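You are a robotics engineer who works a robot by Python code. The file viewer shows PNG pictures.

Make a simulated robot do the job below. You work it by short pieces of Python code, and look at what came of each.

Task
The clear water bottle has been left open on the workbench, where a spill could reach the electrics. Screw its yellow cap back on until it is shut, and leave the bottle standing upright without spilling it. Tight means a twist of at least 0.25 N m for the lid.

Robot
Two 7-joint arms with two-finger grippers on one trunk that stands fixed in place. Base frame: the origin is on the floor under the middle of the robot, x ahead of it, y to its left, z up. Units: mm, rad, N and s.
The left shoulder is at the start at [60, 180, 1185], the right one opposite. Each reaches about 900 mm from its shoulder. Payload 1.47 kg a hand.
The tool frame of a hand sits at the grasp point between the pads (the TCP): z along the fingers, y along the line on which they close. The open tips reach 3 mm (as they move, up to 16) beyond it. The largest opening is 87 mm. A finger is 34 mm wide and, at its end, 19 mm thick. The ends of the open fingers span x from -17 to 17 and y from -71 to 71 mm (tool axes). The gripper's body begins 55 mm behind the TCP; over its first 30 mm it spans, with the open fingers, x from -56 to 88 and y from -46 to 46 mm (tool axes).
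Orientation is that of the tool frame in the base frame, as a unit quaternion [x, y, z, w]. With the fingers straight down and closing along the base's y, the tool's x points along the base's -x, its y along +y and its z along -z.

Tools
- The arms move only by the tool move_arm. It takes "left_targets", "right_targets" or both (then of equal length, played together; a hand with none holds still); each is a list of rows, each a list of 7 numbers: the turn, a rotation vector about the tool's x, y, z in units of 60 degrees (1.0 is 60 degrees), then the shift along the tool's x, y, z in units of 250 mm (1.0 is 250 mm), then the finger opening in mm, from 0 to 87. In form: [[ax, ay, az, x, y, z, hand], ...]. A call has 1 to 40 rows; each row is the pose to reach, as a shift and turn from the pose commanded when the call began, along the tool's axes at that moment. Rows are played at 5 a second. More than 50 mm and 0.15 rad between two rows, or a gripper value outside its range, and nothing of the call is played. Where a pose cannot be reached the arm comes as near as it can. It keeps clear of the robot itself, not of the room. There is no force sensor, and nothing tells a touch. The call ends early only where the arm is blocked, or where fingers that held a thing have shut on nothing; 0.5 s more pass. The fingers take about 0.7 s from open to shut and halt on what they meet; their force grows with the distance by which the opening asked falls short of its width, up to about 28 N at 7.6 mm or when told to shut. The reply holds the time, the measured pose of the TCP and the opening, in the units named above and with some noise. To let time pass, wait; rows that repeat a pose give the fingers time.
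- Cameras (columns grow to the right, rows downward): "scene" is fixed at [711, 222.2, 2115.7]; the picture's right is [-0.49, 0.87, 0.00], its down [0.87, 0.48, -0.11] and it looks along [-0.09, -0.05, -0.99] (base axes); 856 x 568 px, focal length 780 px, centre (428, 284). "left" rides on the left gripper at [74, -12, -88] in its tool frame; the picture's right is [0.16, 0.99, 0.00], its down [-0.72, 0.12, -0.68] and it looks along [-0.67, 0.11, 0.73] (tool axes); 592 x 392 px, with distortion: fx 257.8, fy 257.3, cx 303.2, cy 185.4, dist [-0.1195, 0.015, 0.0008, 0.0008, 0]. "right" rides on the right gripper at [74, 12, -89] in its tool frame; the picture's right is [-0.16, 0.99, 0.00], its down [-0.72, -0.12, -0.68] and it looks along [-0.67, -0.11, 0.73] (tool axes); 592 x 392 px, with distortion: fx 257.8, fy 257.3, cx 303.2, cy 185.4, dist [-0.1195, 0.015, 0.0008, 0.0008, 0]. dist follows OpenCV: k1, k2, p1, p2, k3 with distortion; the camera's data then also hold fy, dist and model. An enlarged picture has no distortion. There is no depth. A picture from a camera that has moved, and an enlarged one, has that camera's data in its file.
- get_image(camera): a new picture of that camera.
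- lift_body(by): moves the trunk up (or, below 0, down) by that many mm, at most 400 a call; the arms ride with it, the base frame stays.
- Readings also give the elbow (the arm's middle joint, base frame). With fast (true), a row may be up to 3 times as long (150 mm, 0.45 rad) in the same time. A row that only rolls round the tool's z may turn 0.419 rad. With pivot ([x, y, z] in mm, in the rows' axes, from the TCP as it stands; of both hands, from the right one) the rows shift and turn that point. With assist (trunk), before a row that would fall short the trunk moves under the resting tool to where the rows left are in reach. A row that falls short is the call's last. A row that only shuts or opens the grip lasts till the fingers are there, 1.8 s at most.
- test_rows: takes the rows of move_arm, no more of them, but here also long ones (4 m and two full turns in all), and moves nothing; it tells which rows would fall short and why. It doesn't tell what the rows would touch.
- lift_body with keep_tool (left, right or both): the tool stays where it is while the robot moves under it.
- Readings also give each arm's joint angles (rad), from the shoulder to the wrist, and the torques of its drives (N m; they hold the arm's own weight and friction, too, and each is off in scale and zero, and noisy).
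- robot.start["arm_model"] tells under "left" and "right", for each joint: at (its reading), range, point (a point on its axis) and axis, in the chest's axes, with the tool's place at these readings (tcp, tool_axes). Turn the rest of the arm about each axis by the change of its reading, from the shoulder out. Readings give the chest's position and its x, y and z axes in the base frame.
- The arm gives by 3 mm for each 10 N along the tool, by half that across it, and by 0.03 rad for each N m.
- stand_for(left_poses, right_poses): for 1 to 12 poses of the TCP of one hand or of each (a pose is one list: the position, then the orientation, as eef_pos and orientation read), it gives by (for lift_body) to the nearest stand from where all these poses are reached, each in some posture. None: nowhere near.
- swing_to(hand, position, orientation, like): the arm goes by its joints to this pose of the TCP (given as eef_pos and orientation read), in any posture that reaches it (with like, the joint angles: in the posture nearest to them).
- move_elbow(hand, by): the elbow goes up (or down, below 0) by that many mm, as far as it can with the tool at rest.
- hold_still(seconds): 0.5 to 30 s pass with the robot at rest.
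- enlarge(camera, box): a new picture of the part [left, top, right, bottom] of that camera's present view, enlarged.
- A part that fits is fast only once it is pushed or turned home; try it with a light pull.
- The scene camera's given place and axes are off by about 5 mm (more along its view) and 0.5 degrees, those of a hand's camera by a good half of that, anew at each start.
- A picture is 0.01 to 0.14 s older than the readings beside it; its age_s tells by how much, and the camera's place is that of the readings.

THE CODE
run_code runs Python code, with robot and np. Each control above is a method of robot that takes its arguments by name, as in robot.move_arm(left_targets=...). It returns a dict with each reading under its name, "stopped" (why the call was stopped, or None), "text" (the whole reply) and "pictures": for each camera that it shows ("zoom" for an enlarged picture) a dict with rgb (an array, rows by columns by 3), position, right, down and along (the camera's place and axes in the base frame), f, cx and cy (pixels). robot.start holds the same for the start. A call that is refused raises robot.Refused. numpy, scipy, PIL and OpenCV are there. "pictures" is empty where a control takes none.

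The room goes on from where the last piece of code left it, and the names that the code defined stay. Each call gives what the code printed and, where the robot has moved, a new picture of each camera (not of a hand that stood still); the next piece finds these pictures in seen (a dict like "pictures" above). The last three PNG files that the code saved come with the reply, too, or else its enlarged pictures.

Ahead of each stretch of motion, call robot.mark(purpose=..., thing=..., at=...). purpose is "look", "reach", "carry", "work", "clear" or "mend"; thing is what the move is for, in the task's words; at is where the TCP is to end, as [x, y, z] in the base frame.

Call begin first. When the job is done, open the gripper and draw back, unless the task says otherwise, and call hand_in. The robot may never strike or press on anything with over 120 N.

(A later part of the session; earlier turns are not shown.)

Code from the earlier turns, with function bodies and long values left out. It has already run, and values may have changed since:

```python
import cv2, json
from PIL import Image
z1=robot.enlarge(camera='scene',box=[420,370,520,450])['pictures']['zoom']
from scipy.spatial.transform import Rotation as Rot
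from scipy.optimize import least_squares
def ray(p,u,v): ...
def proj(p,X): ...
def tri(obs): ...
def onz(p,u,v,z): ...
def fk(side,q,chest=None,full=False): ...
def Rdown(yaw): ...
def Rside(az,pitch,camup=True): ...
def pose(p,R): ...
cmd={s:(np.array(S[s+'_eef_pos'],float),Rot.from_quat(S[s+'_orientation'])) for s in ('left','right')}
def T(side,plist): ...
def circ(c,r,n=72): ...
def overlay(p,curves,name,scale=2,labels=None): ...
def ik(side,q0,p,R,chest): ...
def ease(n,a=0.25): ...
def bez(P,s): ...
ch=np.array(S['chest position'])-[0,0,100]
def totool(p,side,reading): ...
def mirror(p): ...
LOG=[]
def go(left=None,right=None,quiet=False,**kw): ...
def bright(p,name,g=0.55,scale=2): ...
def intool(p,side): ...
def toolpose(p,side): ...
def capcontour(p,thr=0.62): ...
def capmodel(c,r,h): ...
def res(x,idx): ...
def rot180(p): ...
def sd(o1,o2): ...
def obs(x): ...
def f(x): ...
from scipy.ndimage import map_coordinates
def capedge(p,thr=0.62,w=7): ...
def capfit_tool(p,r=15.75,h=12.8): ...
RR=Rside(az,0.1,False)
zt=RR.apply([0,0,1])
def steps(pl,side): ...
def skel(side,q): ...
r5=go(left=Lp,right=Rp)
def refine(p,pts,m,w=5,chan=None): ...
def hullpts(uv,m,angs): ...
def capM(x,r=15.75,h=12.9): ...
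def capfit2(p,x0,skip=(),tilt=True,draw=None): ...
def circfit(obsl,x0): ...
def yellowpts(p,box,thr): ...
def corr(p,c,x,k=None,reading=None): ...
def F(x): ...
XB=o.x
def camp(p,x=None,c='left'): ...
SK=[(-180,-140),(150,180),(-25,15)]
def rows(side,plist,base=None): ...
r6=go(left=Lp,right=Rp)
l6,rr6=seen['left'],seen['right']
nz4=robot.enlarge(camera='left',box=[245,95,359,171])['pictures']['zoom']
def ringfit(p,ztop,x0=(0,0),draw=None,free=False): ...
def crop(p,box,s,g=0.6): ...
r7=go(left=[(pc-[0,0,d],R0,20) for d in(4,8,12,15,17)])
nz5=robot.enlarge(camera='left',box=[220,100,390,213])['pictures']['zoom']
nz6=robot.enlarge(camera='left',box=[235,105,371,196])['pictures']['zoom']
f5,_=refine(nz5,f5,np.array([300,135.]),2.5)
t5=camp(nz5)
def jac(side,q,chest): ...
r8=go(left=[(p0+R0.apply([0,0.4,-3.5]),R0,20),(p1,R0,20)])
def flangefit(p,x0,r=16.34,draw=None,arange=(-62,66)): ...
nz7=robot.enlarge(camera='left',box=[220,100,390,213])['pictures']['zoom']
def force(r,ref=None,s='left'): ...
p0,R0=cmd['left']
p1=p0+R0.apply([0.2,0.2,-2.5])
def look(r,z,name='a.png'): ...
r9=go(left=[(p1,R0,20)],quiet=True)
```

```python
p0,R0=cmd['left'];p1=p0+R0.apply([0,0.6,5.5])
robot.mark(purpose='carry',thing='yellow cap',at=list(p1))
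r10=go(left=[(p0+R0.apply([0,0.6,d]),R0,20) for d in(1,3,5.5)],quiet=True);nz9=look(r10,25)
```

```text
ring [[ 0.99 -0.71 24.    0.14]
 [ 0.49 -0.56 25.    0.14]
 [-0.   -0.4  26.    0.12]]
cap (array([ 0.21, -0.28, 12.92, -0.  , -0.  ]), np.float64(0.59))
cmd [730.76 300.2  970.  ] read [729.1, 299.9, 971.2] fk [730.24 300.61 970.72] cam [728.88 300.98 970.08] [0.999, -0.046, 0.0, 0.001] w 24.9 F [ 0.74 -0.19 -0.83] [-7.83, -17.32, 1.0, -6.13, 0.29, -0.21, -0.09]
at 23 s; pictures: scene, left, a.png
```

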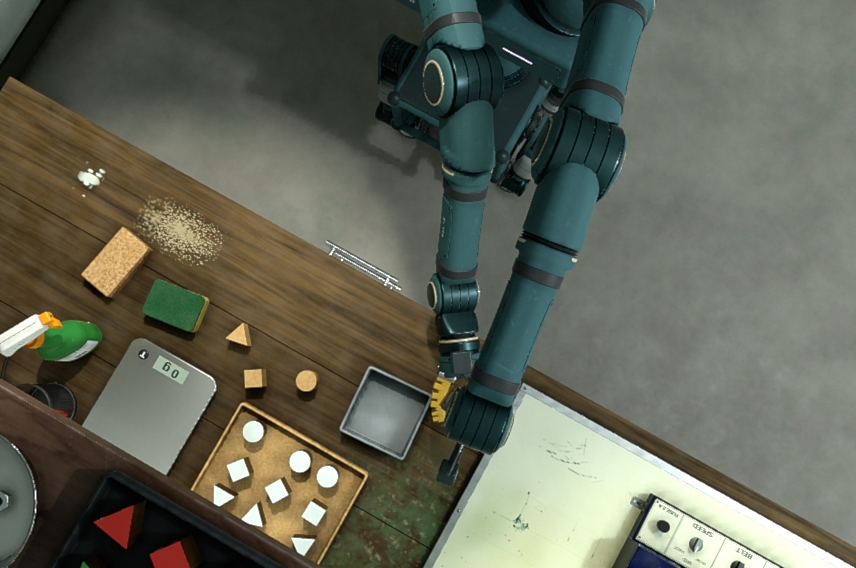

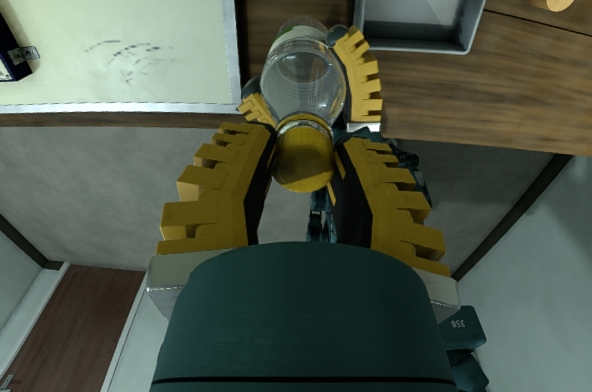

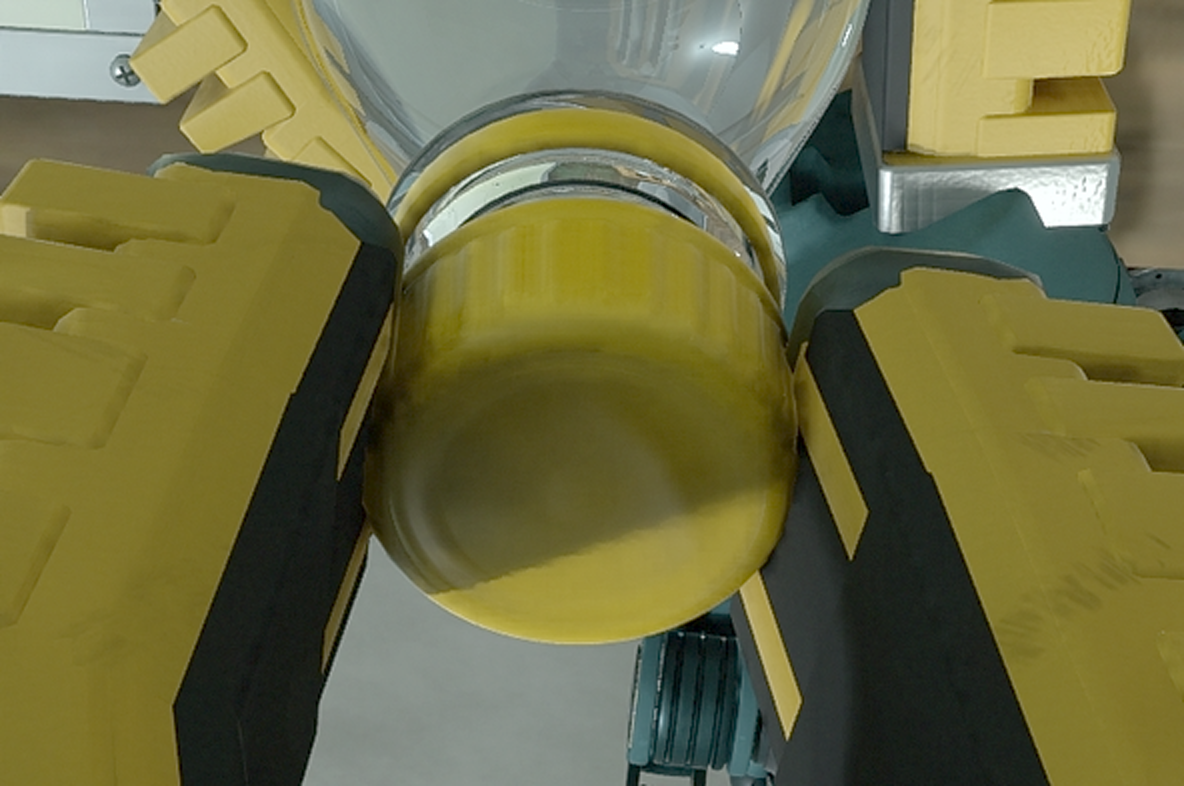

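```python
p0,R0=cmd['left'];p1=p0+R0.apply([0.3,-0.2,6])
robot.mark(purpose='carry',thing='yellow cap',at=list(p1))
r11=go(left=[(p0+(p1-p0)*s,R0,20) for s in(0.4,0.75,1)],quiet=True);nz10=look(r11,20)
```

```text
ring [[ 1.39 -0.84 19.    0.19]
 [ 0.86 -0.73 20.    0.18]
 [ 0.34 -0.62 21.    0.14]]
cap (array([ 0.36, -0.23, 12.51, -0.  , -0.  ]), np.float64(0.62))
cmd [731.08 300.37 964.  ] read [730.3, 299.7, 968.1] fk [731.46 300.33 968.18] cam [729.56 301.7  967.74] [0.999, -0.046, 0.001, 0.001] w 26.1 F [ 3.25  0.95 -7.13] [-5.91, -13.63, 0.69, -5.0, 0.28, -0.43, -0.15]
at 24 s; pictures: scene, a.png
```

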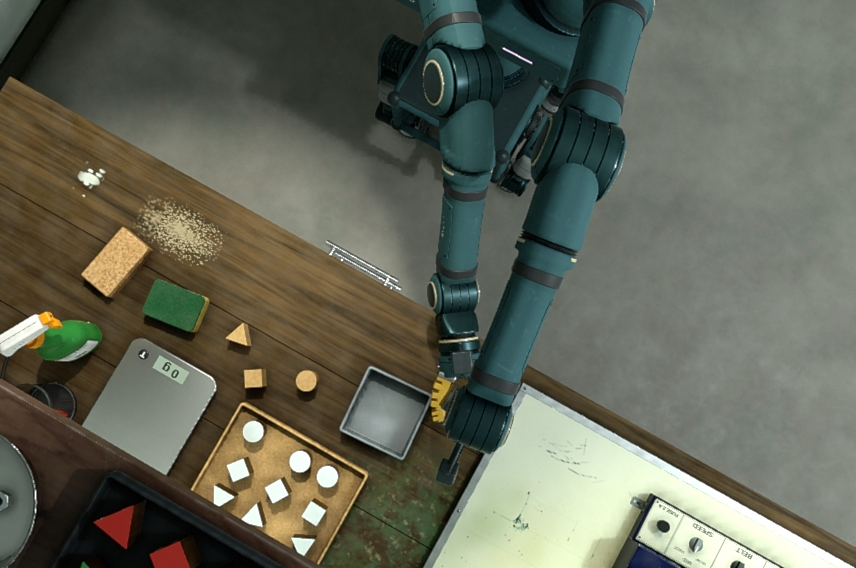

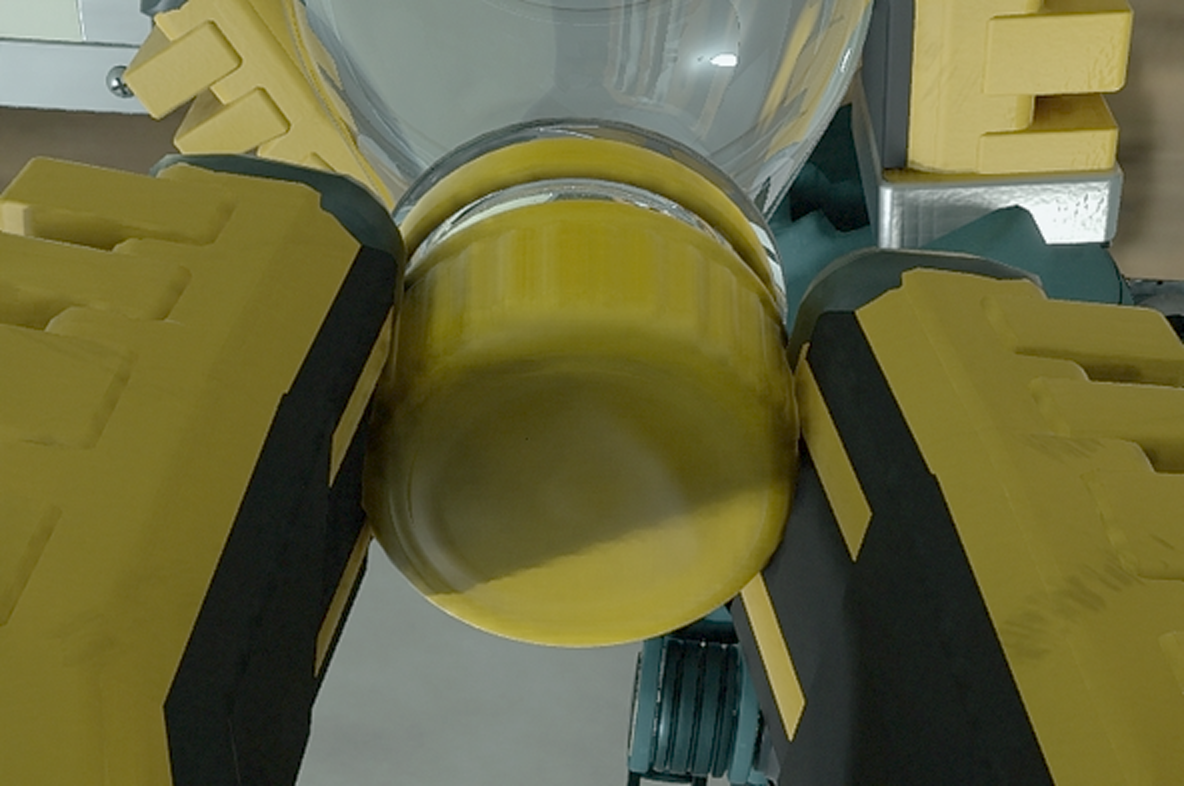

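```python
pS=cmd['left'][0].copy();yaw0=3.05
def turn(angs,w=16): return [(pS-[0,0,a*0.3],Rdown(yaw0-a),w) for a in angs]
A=3.6*ease(14,0.15);print(np.diff(np.r_[0,A]).max(),T('left',turn(A)))
robot.mark(purpose='work',thing='yellow cap',at=list(pS-[0,0,1]))
r12=go(left=turn(A));nz11=look(r12,19.5)
rr12=robot.get_image(camera='right')['pictures']['right']
Image.fromarray((255*(np.hstack([rr6['rgb'],rr12['rgb']])/255.)**0.5).astype(np.uint8)).save('b.png')
```

```text
0.29270672412391274 every row is in reach
t: 27.6
left_eef_pos: [731.1, 299.8, 965.4]
left_orientation: [0.271, 0.963, 0.0, 0.002]
left_width: 24.1
left_joint angles: [0.218, 1.096, 0.274, 0.675, -0.599, 1.382, -0.532]
left_joint torques: [-5.48, -14.74, 3.35, -3.8, 0.13, 0.32, -0.16]
left_elbow: [395.6, 284.2, 1188.3]
right_eef_pos: [736.2, 304.8, 854.5]
right_orientation: [-0.225, 0.705, 0.204, 0.641]
right_width: 62.2
right_joint angles: [-0.749, 1.784, -0.649, 0.791, 0.161, -0.62, 0.276]
right_joint torques: [-5.17, -22.63, -6.19, -6.83, 0.23, -1.33, 0.08]
right_elbow: [331.7, 63.2, 1060.0]
left joints allow a turn about the tool's z of: [2.443, -3.665]
trunk travel left (down, up): [-84.0, 146.0]
chest position: [29.5, -1.1, 1086.6]
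chest axes: [[1.0, 0.0, 0.0002], [0.0, 1.0, 0.0], [-0.0002, 0.0, 1.0]]
ring [[ 0.41 -0.88 18.5   0.07]
 [-0.13 -0.72 19.5   0.07]
 [-0.66 -0.55 20.5   0.06]]
cap (array([ 0.42, -0.29, 12.9 , -0.  , -0.  ]), np.float64(0.78))
cmd [731.08 300.37 962.92] read [731.1, 299.8, 965.4] fk [731.86 299.51 965.8 ] cam [730.37 300.82 964.4 ] [0.271, 0.963, 0.0, 0.002] w 24.1 F [-3.46 -1.18 -4.3 ] [-5.48, -14.74, 3.35, -3.8, 0.13, 0.32, -0.16]
at 28 s; pictures: scene, right, left, a.png, b.png
```

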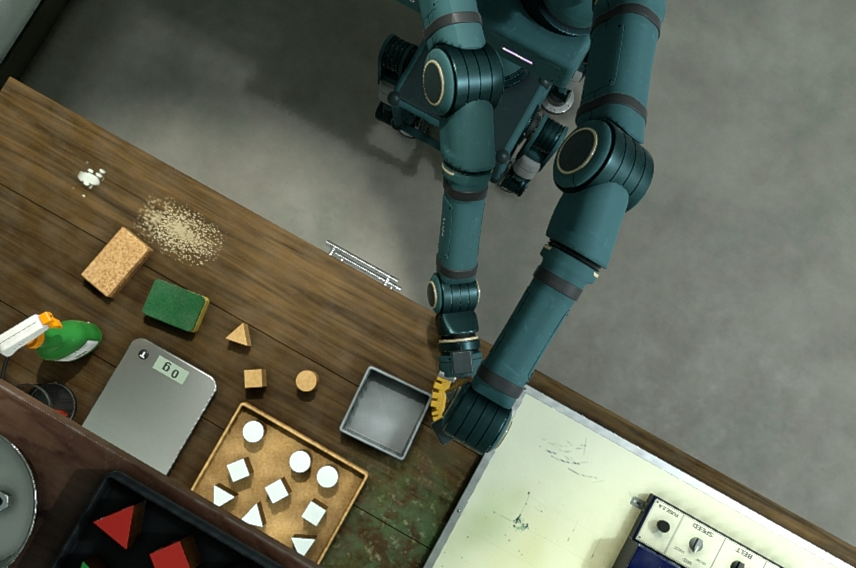

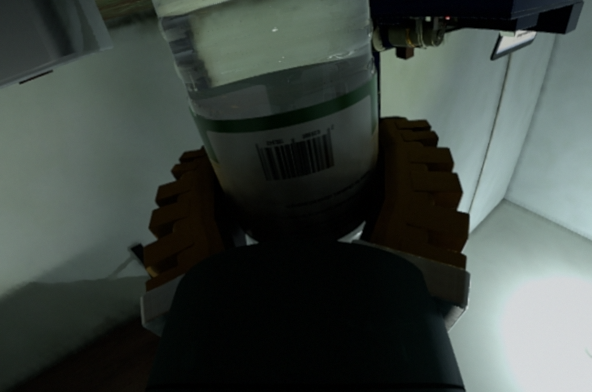

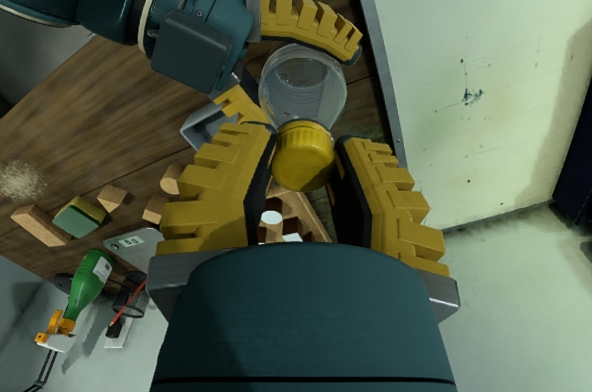

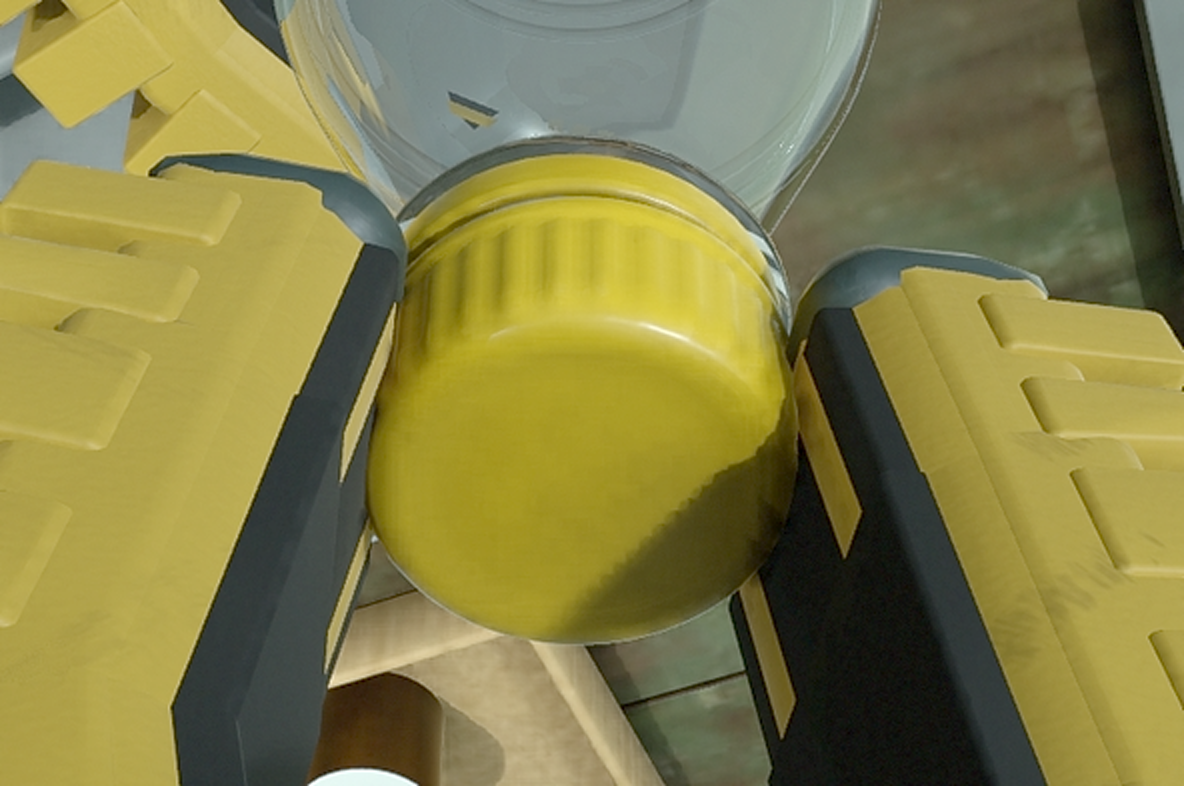

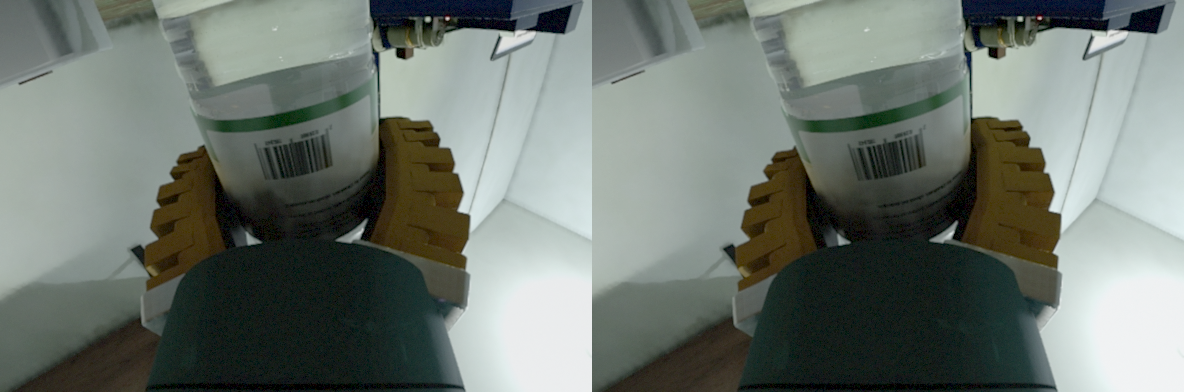

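```python
def yawerr(r):
    return (cmd['left'][1].inv()*Rot.from_quat(r['left_orientation'])).as_rotvec()[2]
print([ (r['left_joint torques'][6]) for r in LOG], yawerr(r12))
a=3.6
robot.mark(purpose='work',thing='yellow cap',at=list(pS-[0,0,1.8]))
for d,n in((1.15,4),(0.6,3),(0.55,3)):
    r13=go(left=turn(a+d*np.arange(1,n+1)/n),quiet=True);a+=d
    print(round(a,2),r13['left_joint torques'],r13['left_eef_pos'],r13['left_width'],round(yawerr(r13),4),r13['left_joint angles'][6],r13['right_joint torques'])
    if r13['stopped'] or r13['left_joint torques'][6]<-0.42:break
nz12=look(r13,18.5)
rr13=robot.get_image(camera='right')['pictures']['right']
Image.fromarray((255*(np.hstack([rr12['rgb'],rr13['rgb']])/255.)**0.5).astype(np.uint8)).save('b.png')
```

```text
[-0.07, -0.2, -0.22, -0.1, -0.07, -0.06, -0.17, -0.1, -0.09, -0.15, -0.16] -0.0013643892845845184
4.75 [-5.83, -15.91, 3.66, -4.06, -0.3, 0.11, -0.57] [730.2, 300.6, 966.1] 23.7 -0.0132 -1.634 [-4.45, -21.68, -5.25, -7.19, -0.02, -1.68, 0.08]
ring [[ 0.6   0.13 17.5   0.06]
 [ 0.06  0.21 18.5   0.06]
 [-0.48  0.28 19.5   0.05]]
cap (array([ 0.17, -0.14, 12.92, -0.  , -0.  ]), np.float64(1.35))
cmd [731.08 300.37 962.58] read [730.2, 300.6, 966.1] fk [730.79 300.26 964.86] cam [730.01 299.67 964.58] [0.747, 0.665, 0.001, 0.002] w 23.7 F [-3.28 -1.12 -2.55] [-5.83, -15.91, 3.66, -4.06, -0.3, 0.11, -0.57]
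at 29 s; pictures: scene, left, a.png, b.png
```

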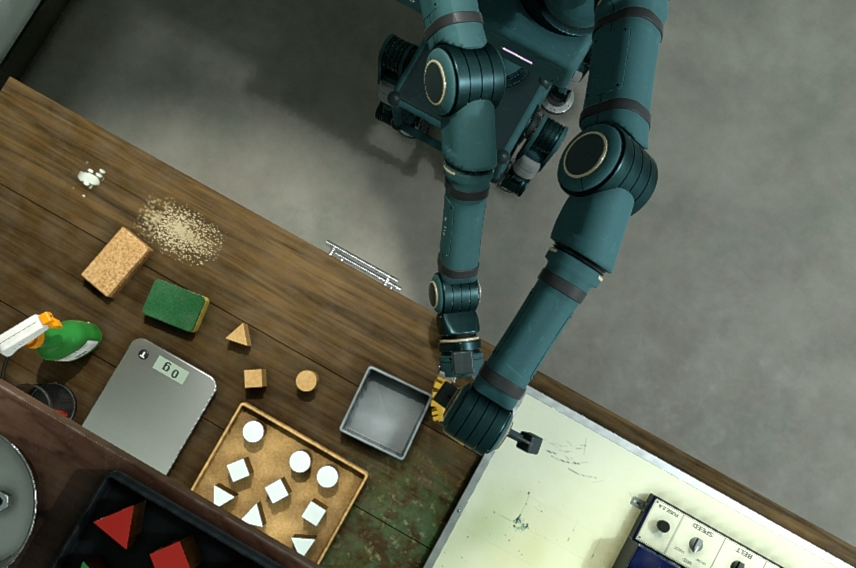

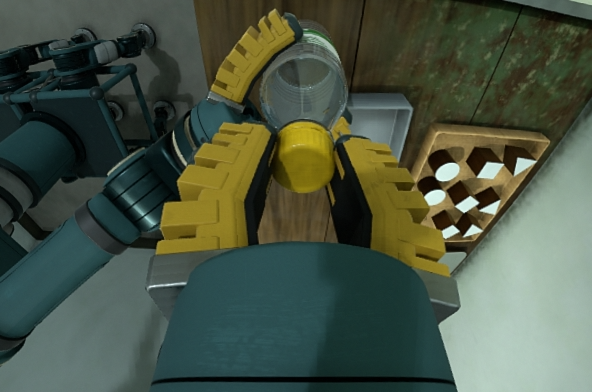

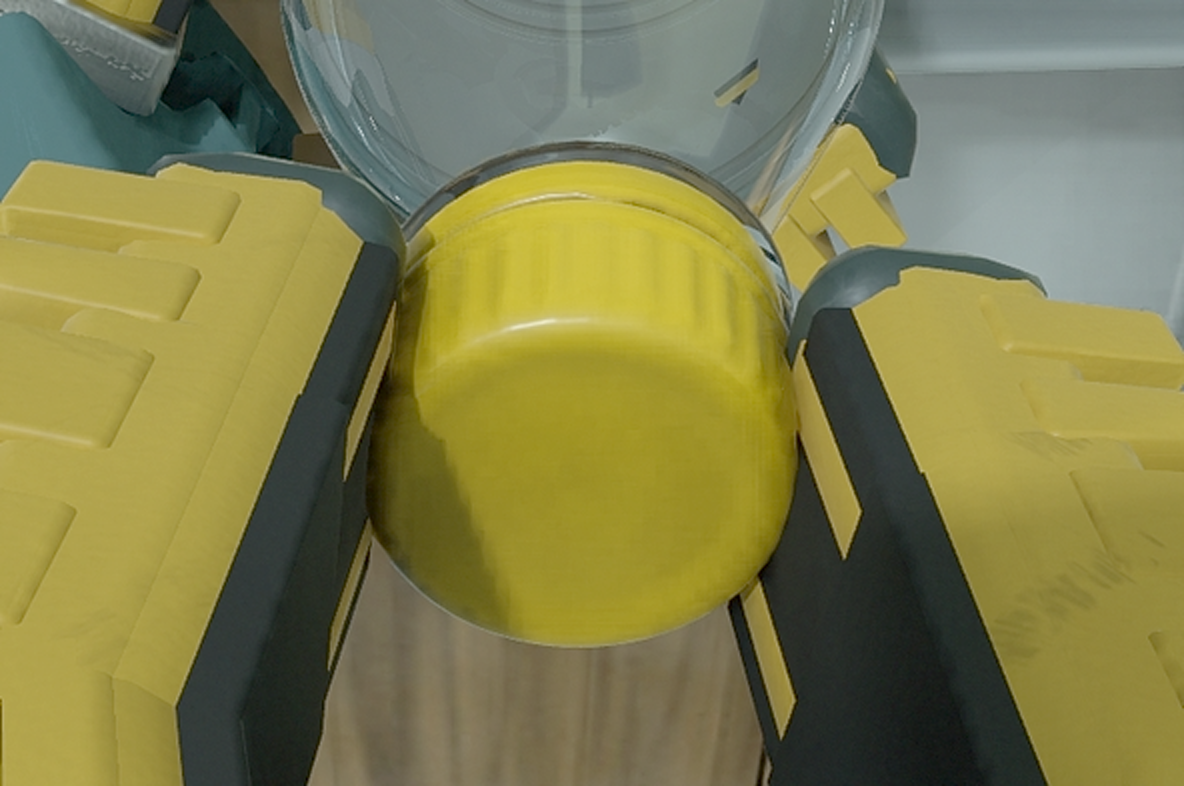

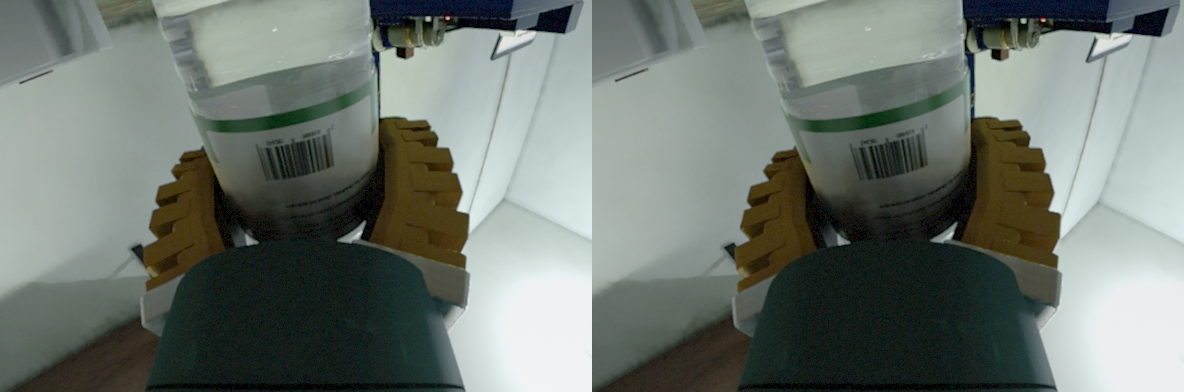

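```python
k0=robot.enlarge(camera='left',box=[250,115,360,188])['pictures']['zoom']
robot.mark(purpose='work',thing='yellow cap',at=list(pS-[0,0,1.5]))
r14=go(left=turn([a+0.12,a+0.24]),quiet=True);a+=0.24
print(round(a,2),r14['left_joint torques'],r14['left_eef_pos'],r14['left_width'],round(yawerr(r14),4),r14['right_joint torques'],r14['right_width'])
k1=robot.enlarge(camera='left',box=[250,115,360,188])['pictures']['zoom']
Image.fromarray(cv2.resize(np.vstack([k0['rgb'][:260],k1['rgb'][:260]]).astype(np.uint8),None,fx=2,fy=2,interpolation=cv2.INTER_CUBIC)).save('a.png')
rr14=robot.get_image(camera='right')['pictures']['right']
Image.fromarray((255*(np.hstack([rr13['rgb'],rr14['rgb']])/255.)**0.5).astype(np.uint8)).save('b.png')
```

```text
4.99 [-5.29, -16.26, 4.0, -3.73, -0.1, 0.02, -0.41] [731.4, 300.1, 965.7] 22.8 -0.0166 [-5.61, -22.33, -5.69, -6.62, 0.11, -1.57, -0.07] 62.9
at 30 s; pictures: scene, left, a.png, b.png
```

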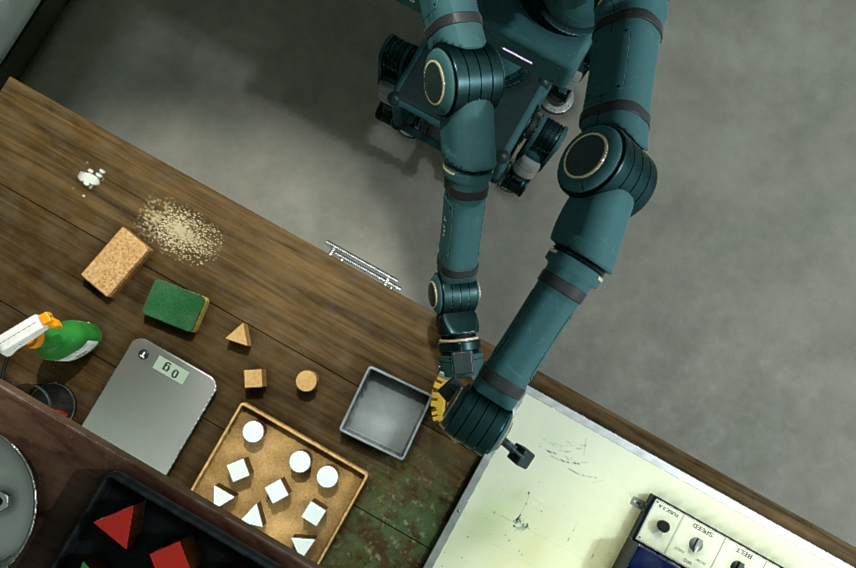

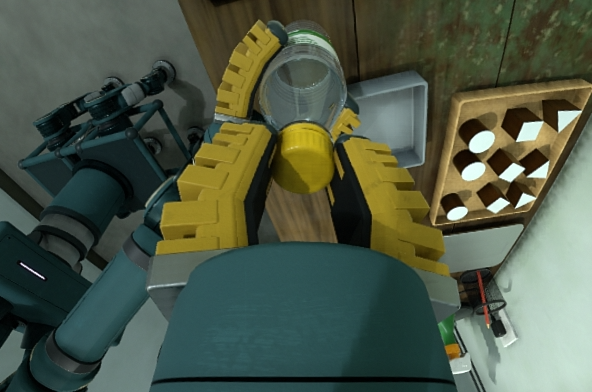

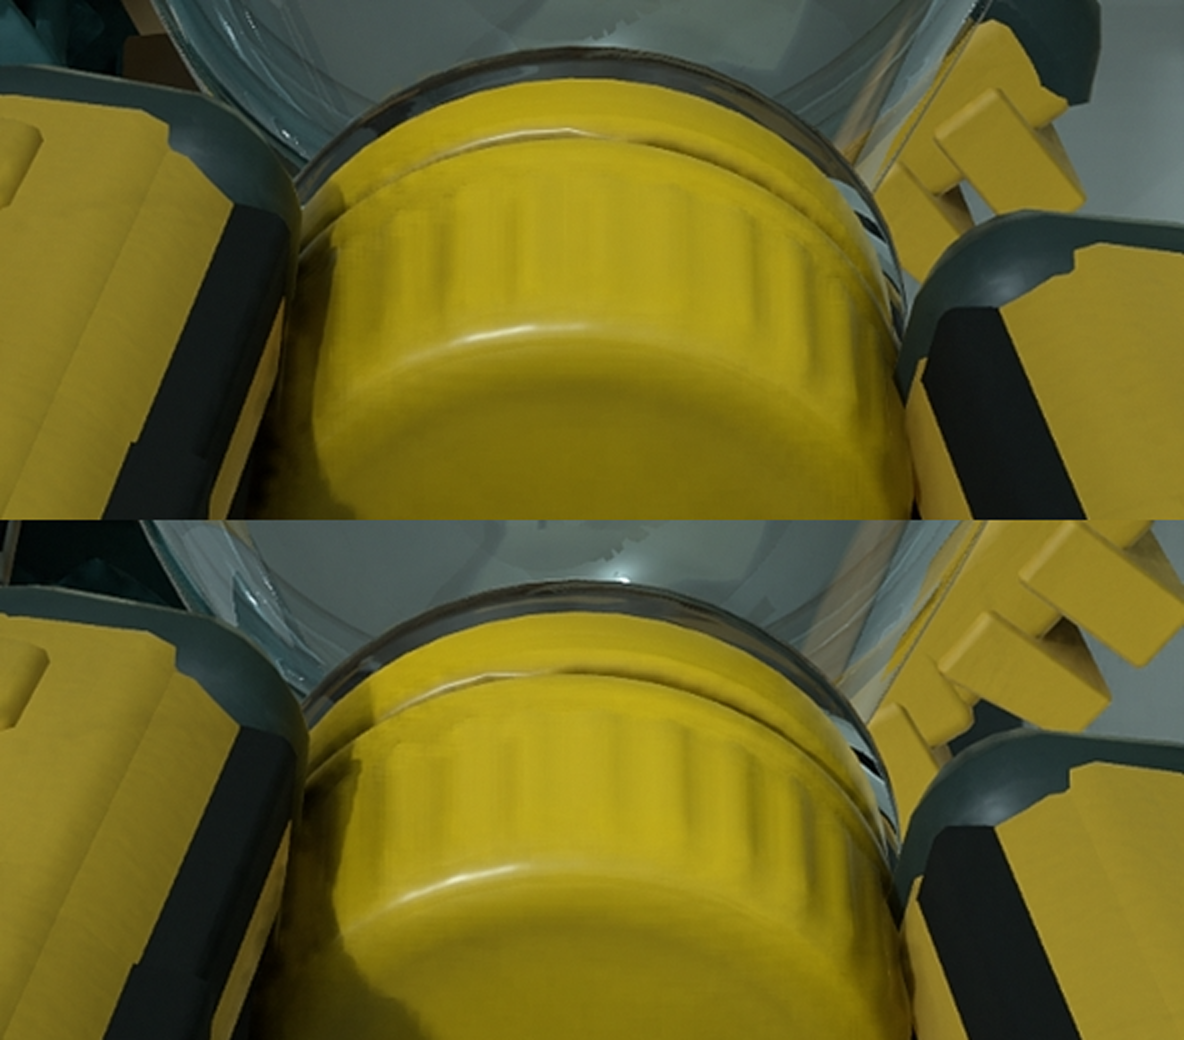

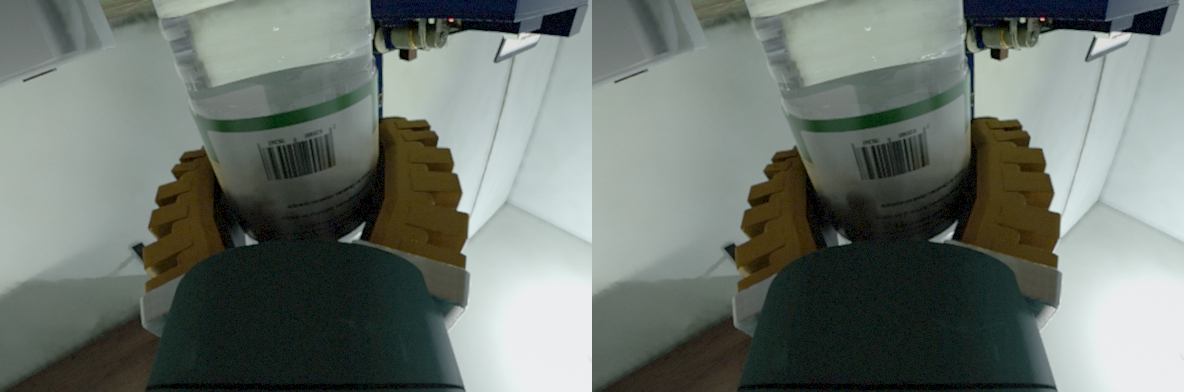

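```python
H_=[robot.hold_still(seconds=0.5) for i in range(4)]
print([h['left_joint torques'][6] for h in H_],[round(yawerr(h),4) for h in H_],[h['left_width'] for h in H_],[h['left_eef_pos'] for h in H_])
print('free yaw error',[round((Rdown(3.05).inv()*Rot.from_quat(r['left_orientation'])).as_rotvec()[2],4) for r in (r5,r6,r9,r10,r11)])
```

```text
[-0.46, -0.42, -0.45, -0.56] [np.float64(-0.0166), np.float64(-0.0166), np.float64(-0.0166), np.float64(-0.011)] [22.8, 22.8, 22.8, 22.8] [[731.3, 300.2, 965.7], [731.3, 300.3, 965.7], [731.3, 300.3, 965.7], [731.0, 300.3, 965.6]]
free yaw error [np.float64(0.0004), np.float64(0.0004), np.float64(0.0004), np.float64(0.0004), np.float64(0.0004)]
at 32 s; pictures: scene
```

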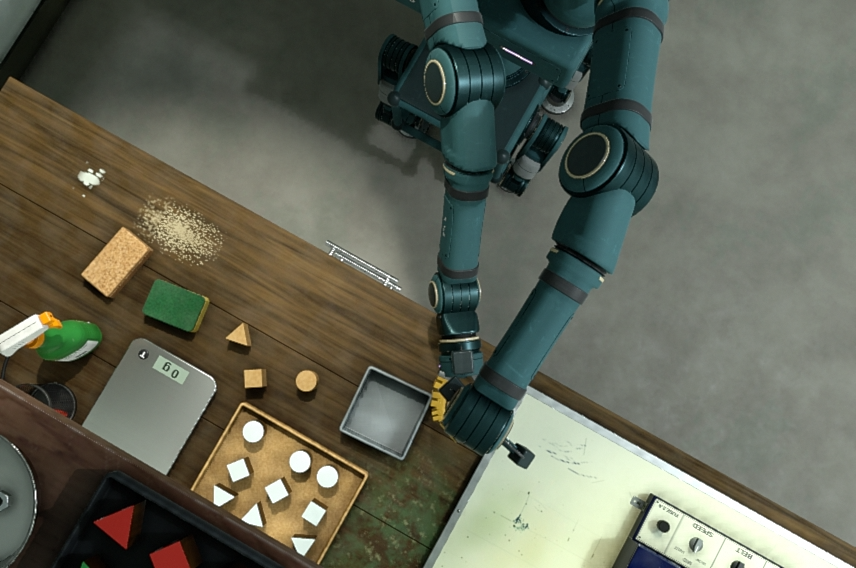

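```python
pl,Rl=cmd['left'];pl=np.array([pl[0],pl[1],965.7]);pr=cmd['right'][0]
EL=np.array([640,330,1050.]);ER=pr-zt*135+[0,0,10]
Lp=[(pl,Rl,34),(pl,Rl,50),(pl+[0,0,3],Rl,60),(pl+[0,0,12],Rl,60)]+[(bez([pl+[0,0,12],pl+[0,0,80],EL],s),Rl,60) for s in np.sin(np.linspace(0,np.pi/2,12)[1:])]
Rp=[(pr,RR,w) for w in(56,56,56,56,63,68,78,87)]+[(pr+(ER-pr)*s,RR,87) for s in ease(7,0.35)]
t=robot.test_rows(left_targets=rows('left',Lp),right_targets=rows('right',Rp))['text'];print(t,steps(Lp,'left'),steps(Rp,'right'))
if t.startswith('every'):
    robot.mark(purpose='clear',thing='clear water bottle and its yellow cap',at=list(EL))
    r15=go(left=Lp,right=Rp)
    e1=robot.enlarge(camera='scene',box=[420,370,520,450])['pictures']['zoom']
    e2=robot.enlarge(camera='right',box=[160,0,460,200])['pictures']['zoom']
    bright(e1,'a.png',0.8,1);bright(e2,'b.png',0.55)
```

```text
every row is in reach (np.float64(18.168520003469816), 0.0) (np.float64(27.18808407165759), 0.0)
t: 35.5
left_eef_pos: [640.6, 330.5, 1049.5]
left_orientation: [0.825, 0.566, 0.002, -0.001]
left_width: 61.7
left_joint angles: [0.426, 0.707, 0.492, 1.21, -0.689, 1.332, -1.798]
left_joint torques: [-5.83, -15.09, 7.06, -4.86, 0.27, -0.24, -0.18]
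left_elbow: [303.3, 356.1, 1292.8]
right_eef_pos: [626.8, 226.0, 878.3]
right_orientation: [-0.225, 0.708, 0.203, 0.638]
right_width: 87.2
right_joint angles: [-0.99, 1.515, -0.648, 1.611, 0.131, -1.072, 0.374]
right_joint torques: [-3.23, -18.06, -7.3, -4.94, 0.28, -1.08, -0.11]
right_elbow: [277.2, 98.5, 1178.0]
left joints allow a turn about the tool's z of: [1.222, -5.236]
right joints allow a turn about the tool's z of: [4.712, -1.047]
trunk travel left (down, up): [-84.0, 146.0]
chest position: [29.7, -1.1, 1085.9]
chest axes: [[1.0, 0.0, 0.0], [0.0, 1.0, 0.0], [0.0, 0.0, 1.0]]
at 35 s; pictures: scene, right, left, a.png, b.png
```

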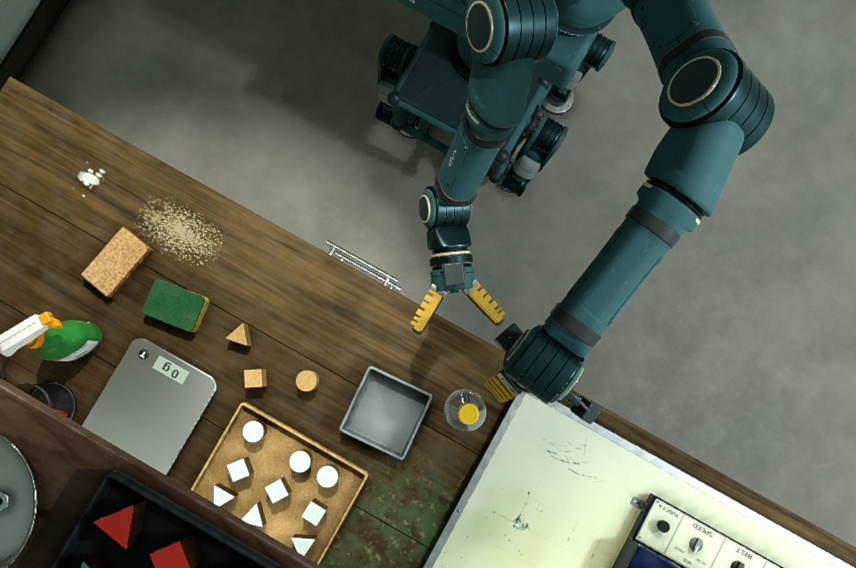

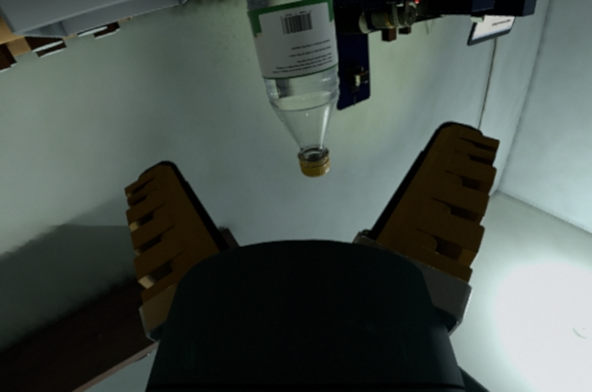

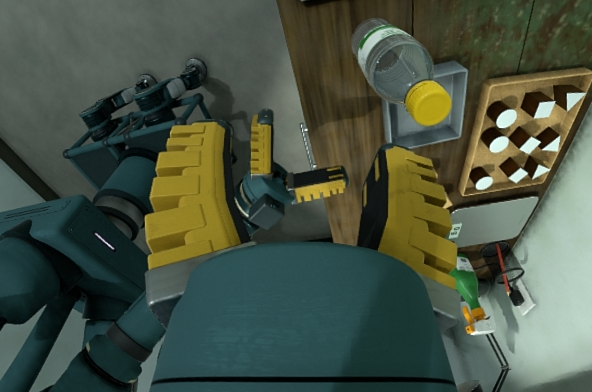

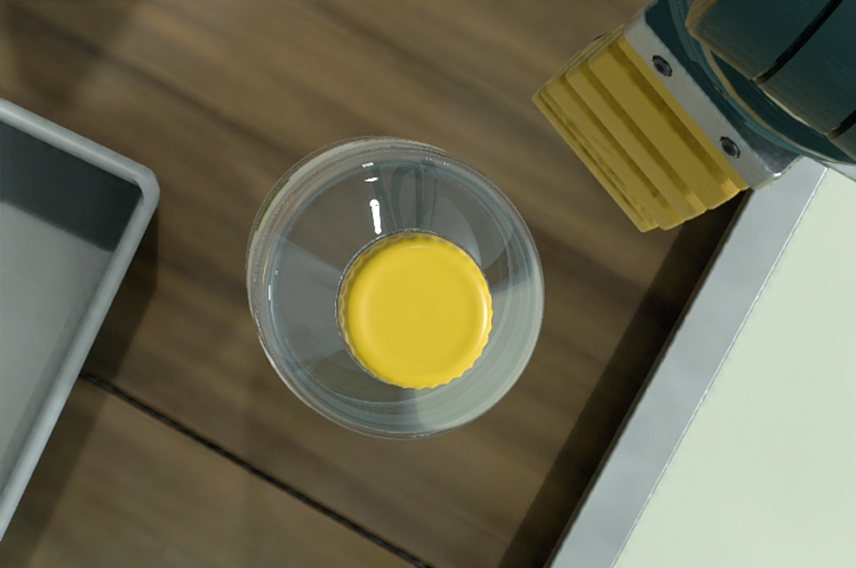

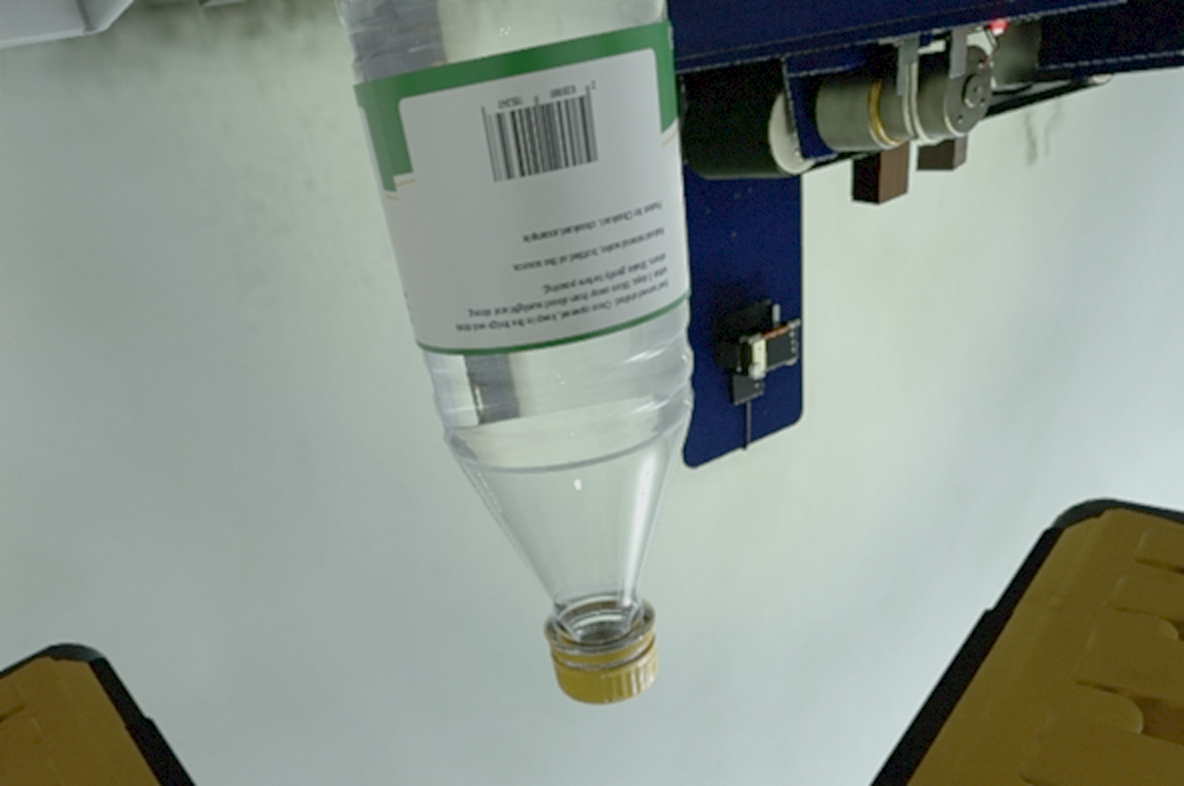

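```python
e3=robot.enlarge(camera='right',box=[265,128,364,194])['pictures']['zoom']
e4=robot.enlarge(camera='left',box=[370,65,484,141])['pictures']['zoom']
q3=corr(e3,'right',XB,reading=r15);q3['rgb']=(255*(e3['rgb']/255.)**0.55).astype(np.uint8)
bright(e3,'a.png',0.55);bright(e4,'b.png',0.8)
d=onz(corr(e1,'scene',XB),414,308,946)-onz(corr(z1,'scene',XB),411,300,946);print(d)
c=np.array([733.3,300])+d[:2]
zs=[946.2,949.2,961.5];overlay(q3,[circ([*c,z],15.8) for z in zs],'c.png',labels=zs)
```

```text
[1.14 1.34 0.  ]
at 35 s; pictures: a.png, b.png, c.png
```

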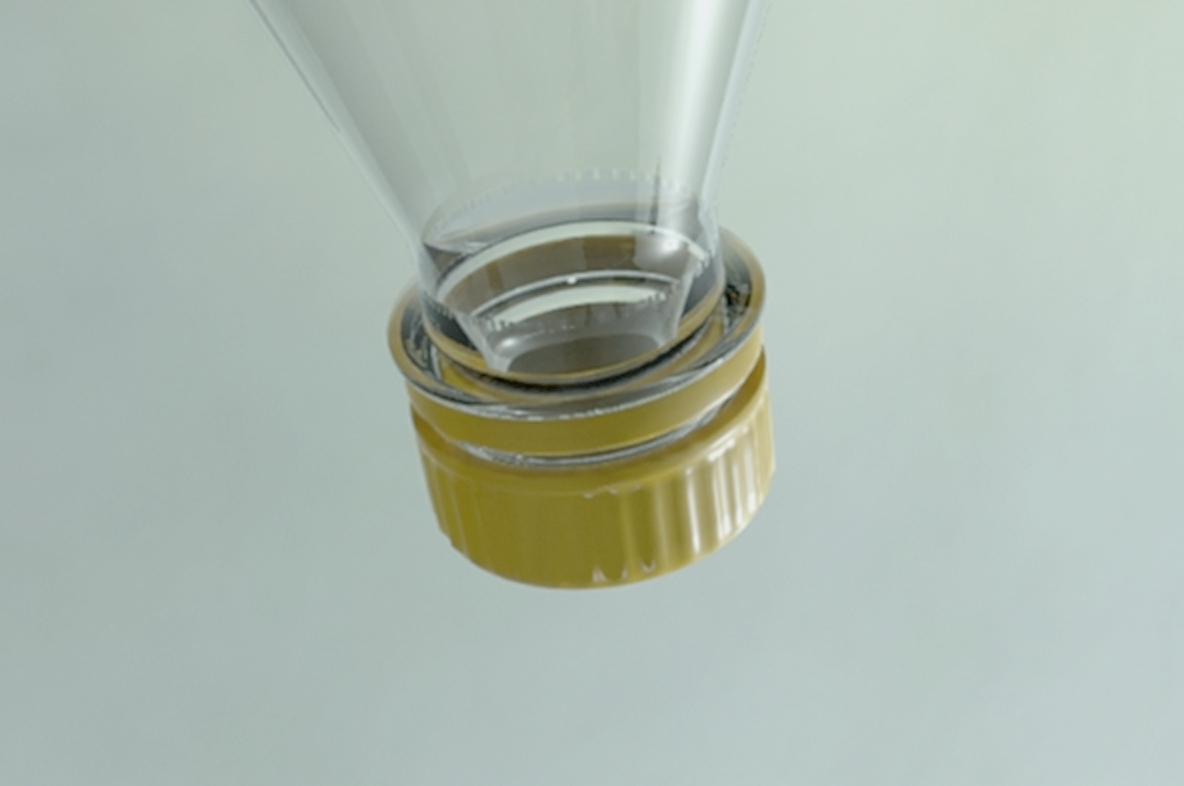

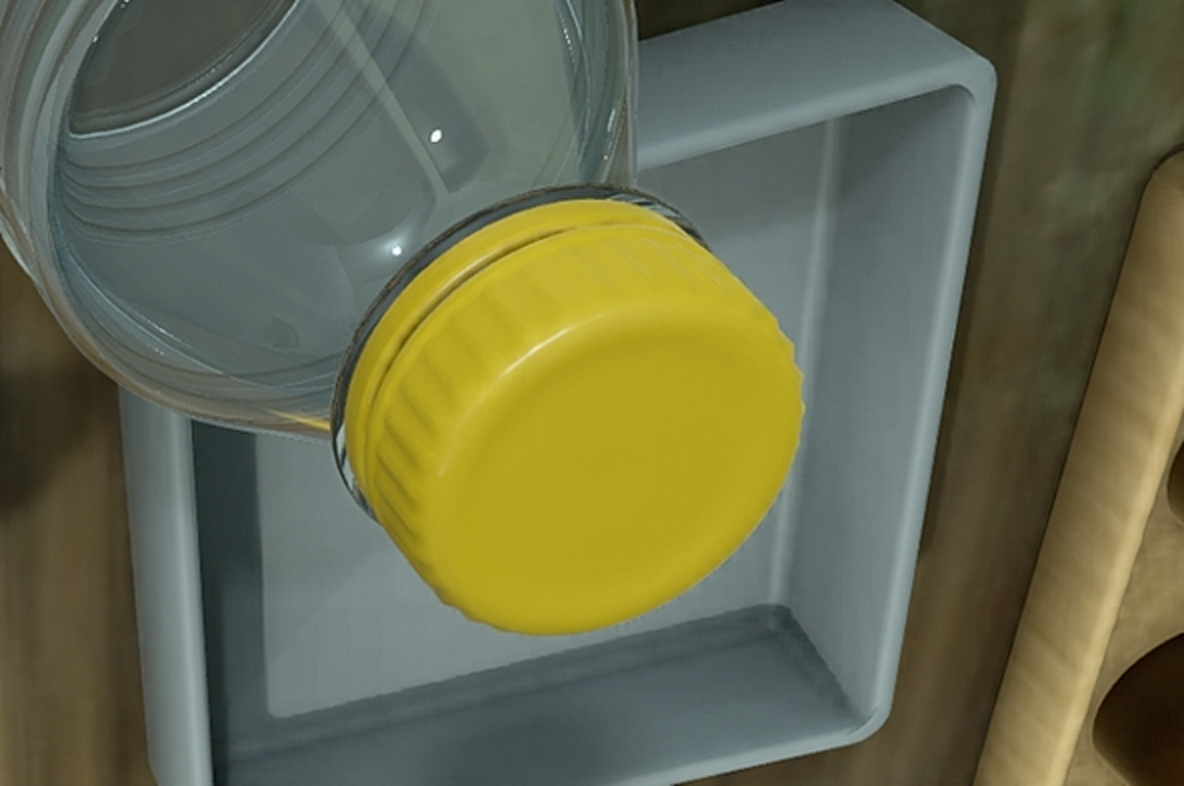

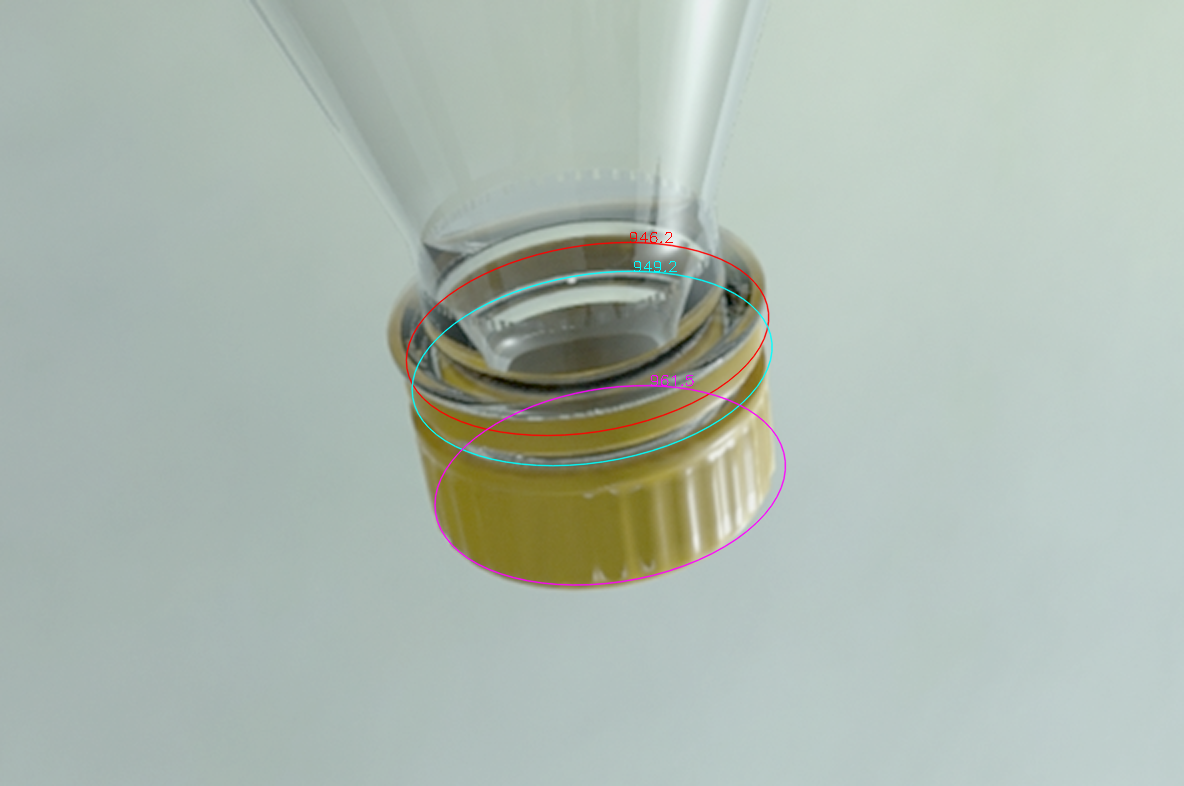

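Request:
hand_in()

```text
Handed in.
```

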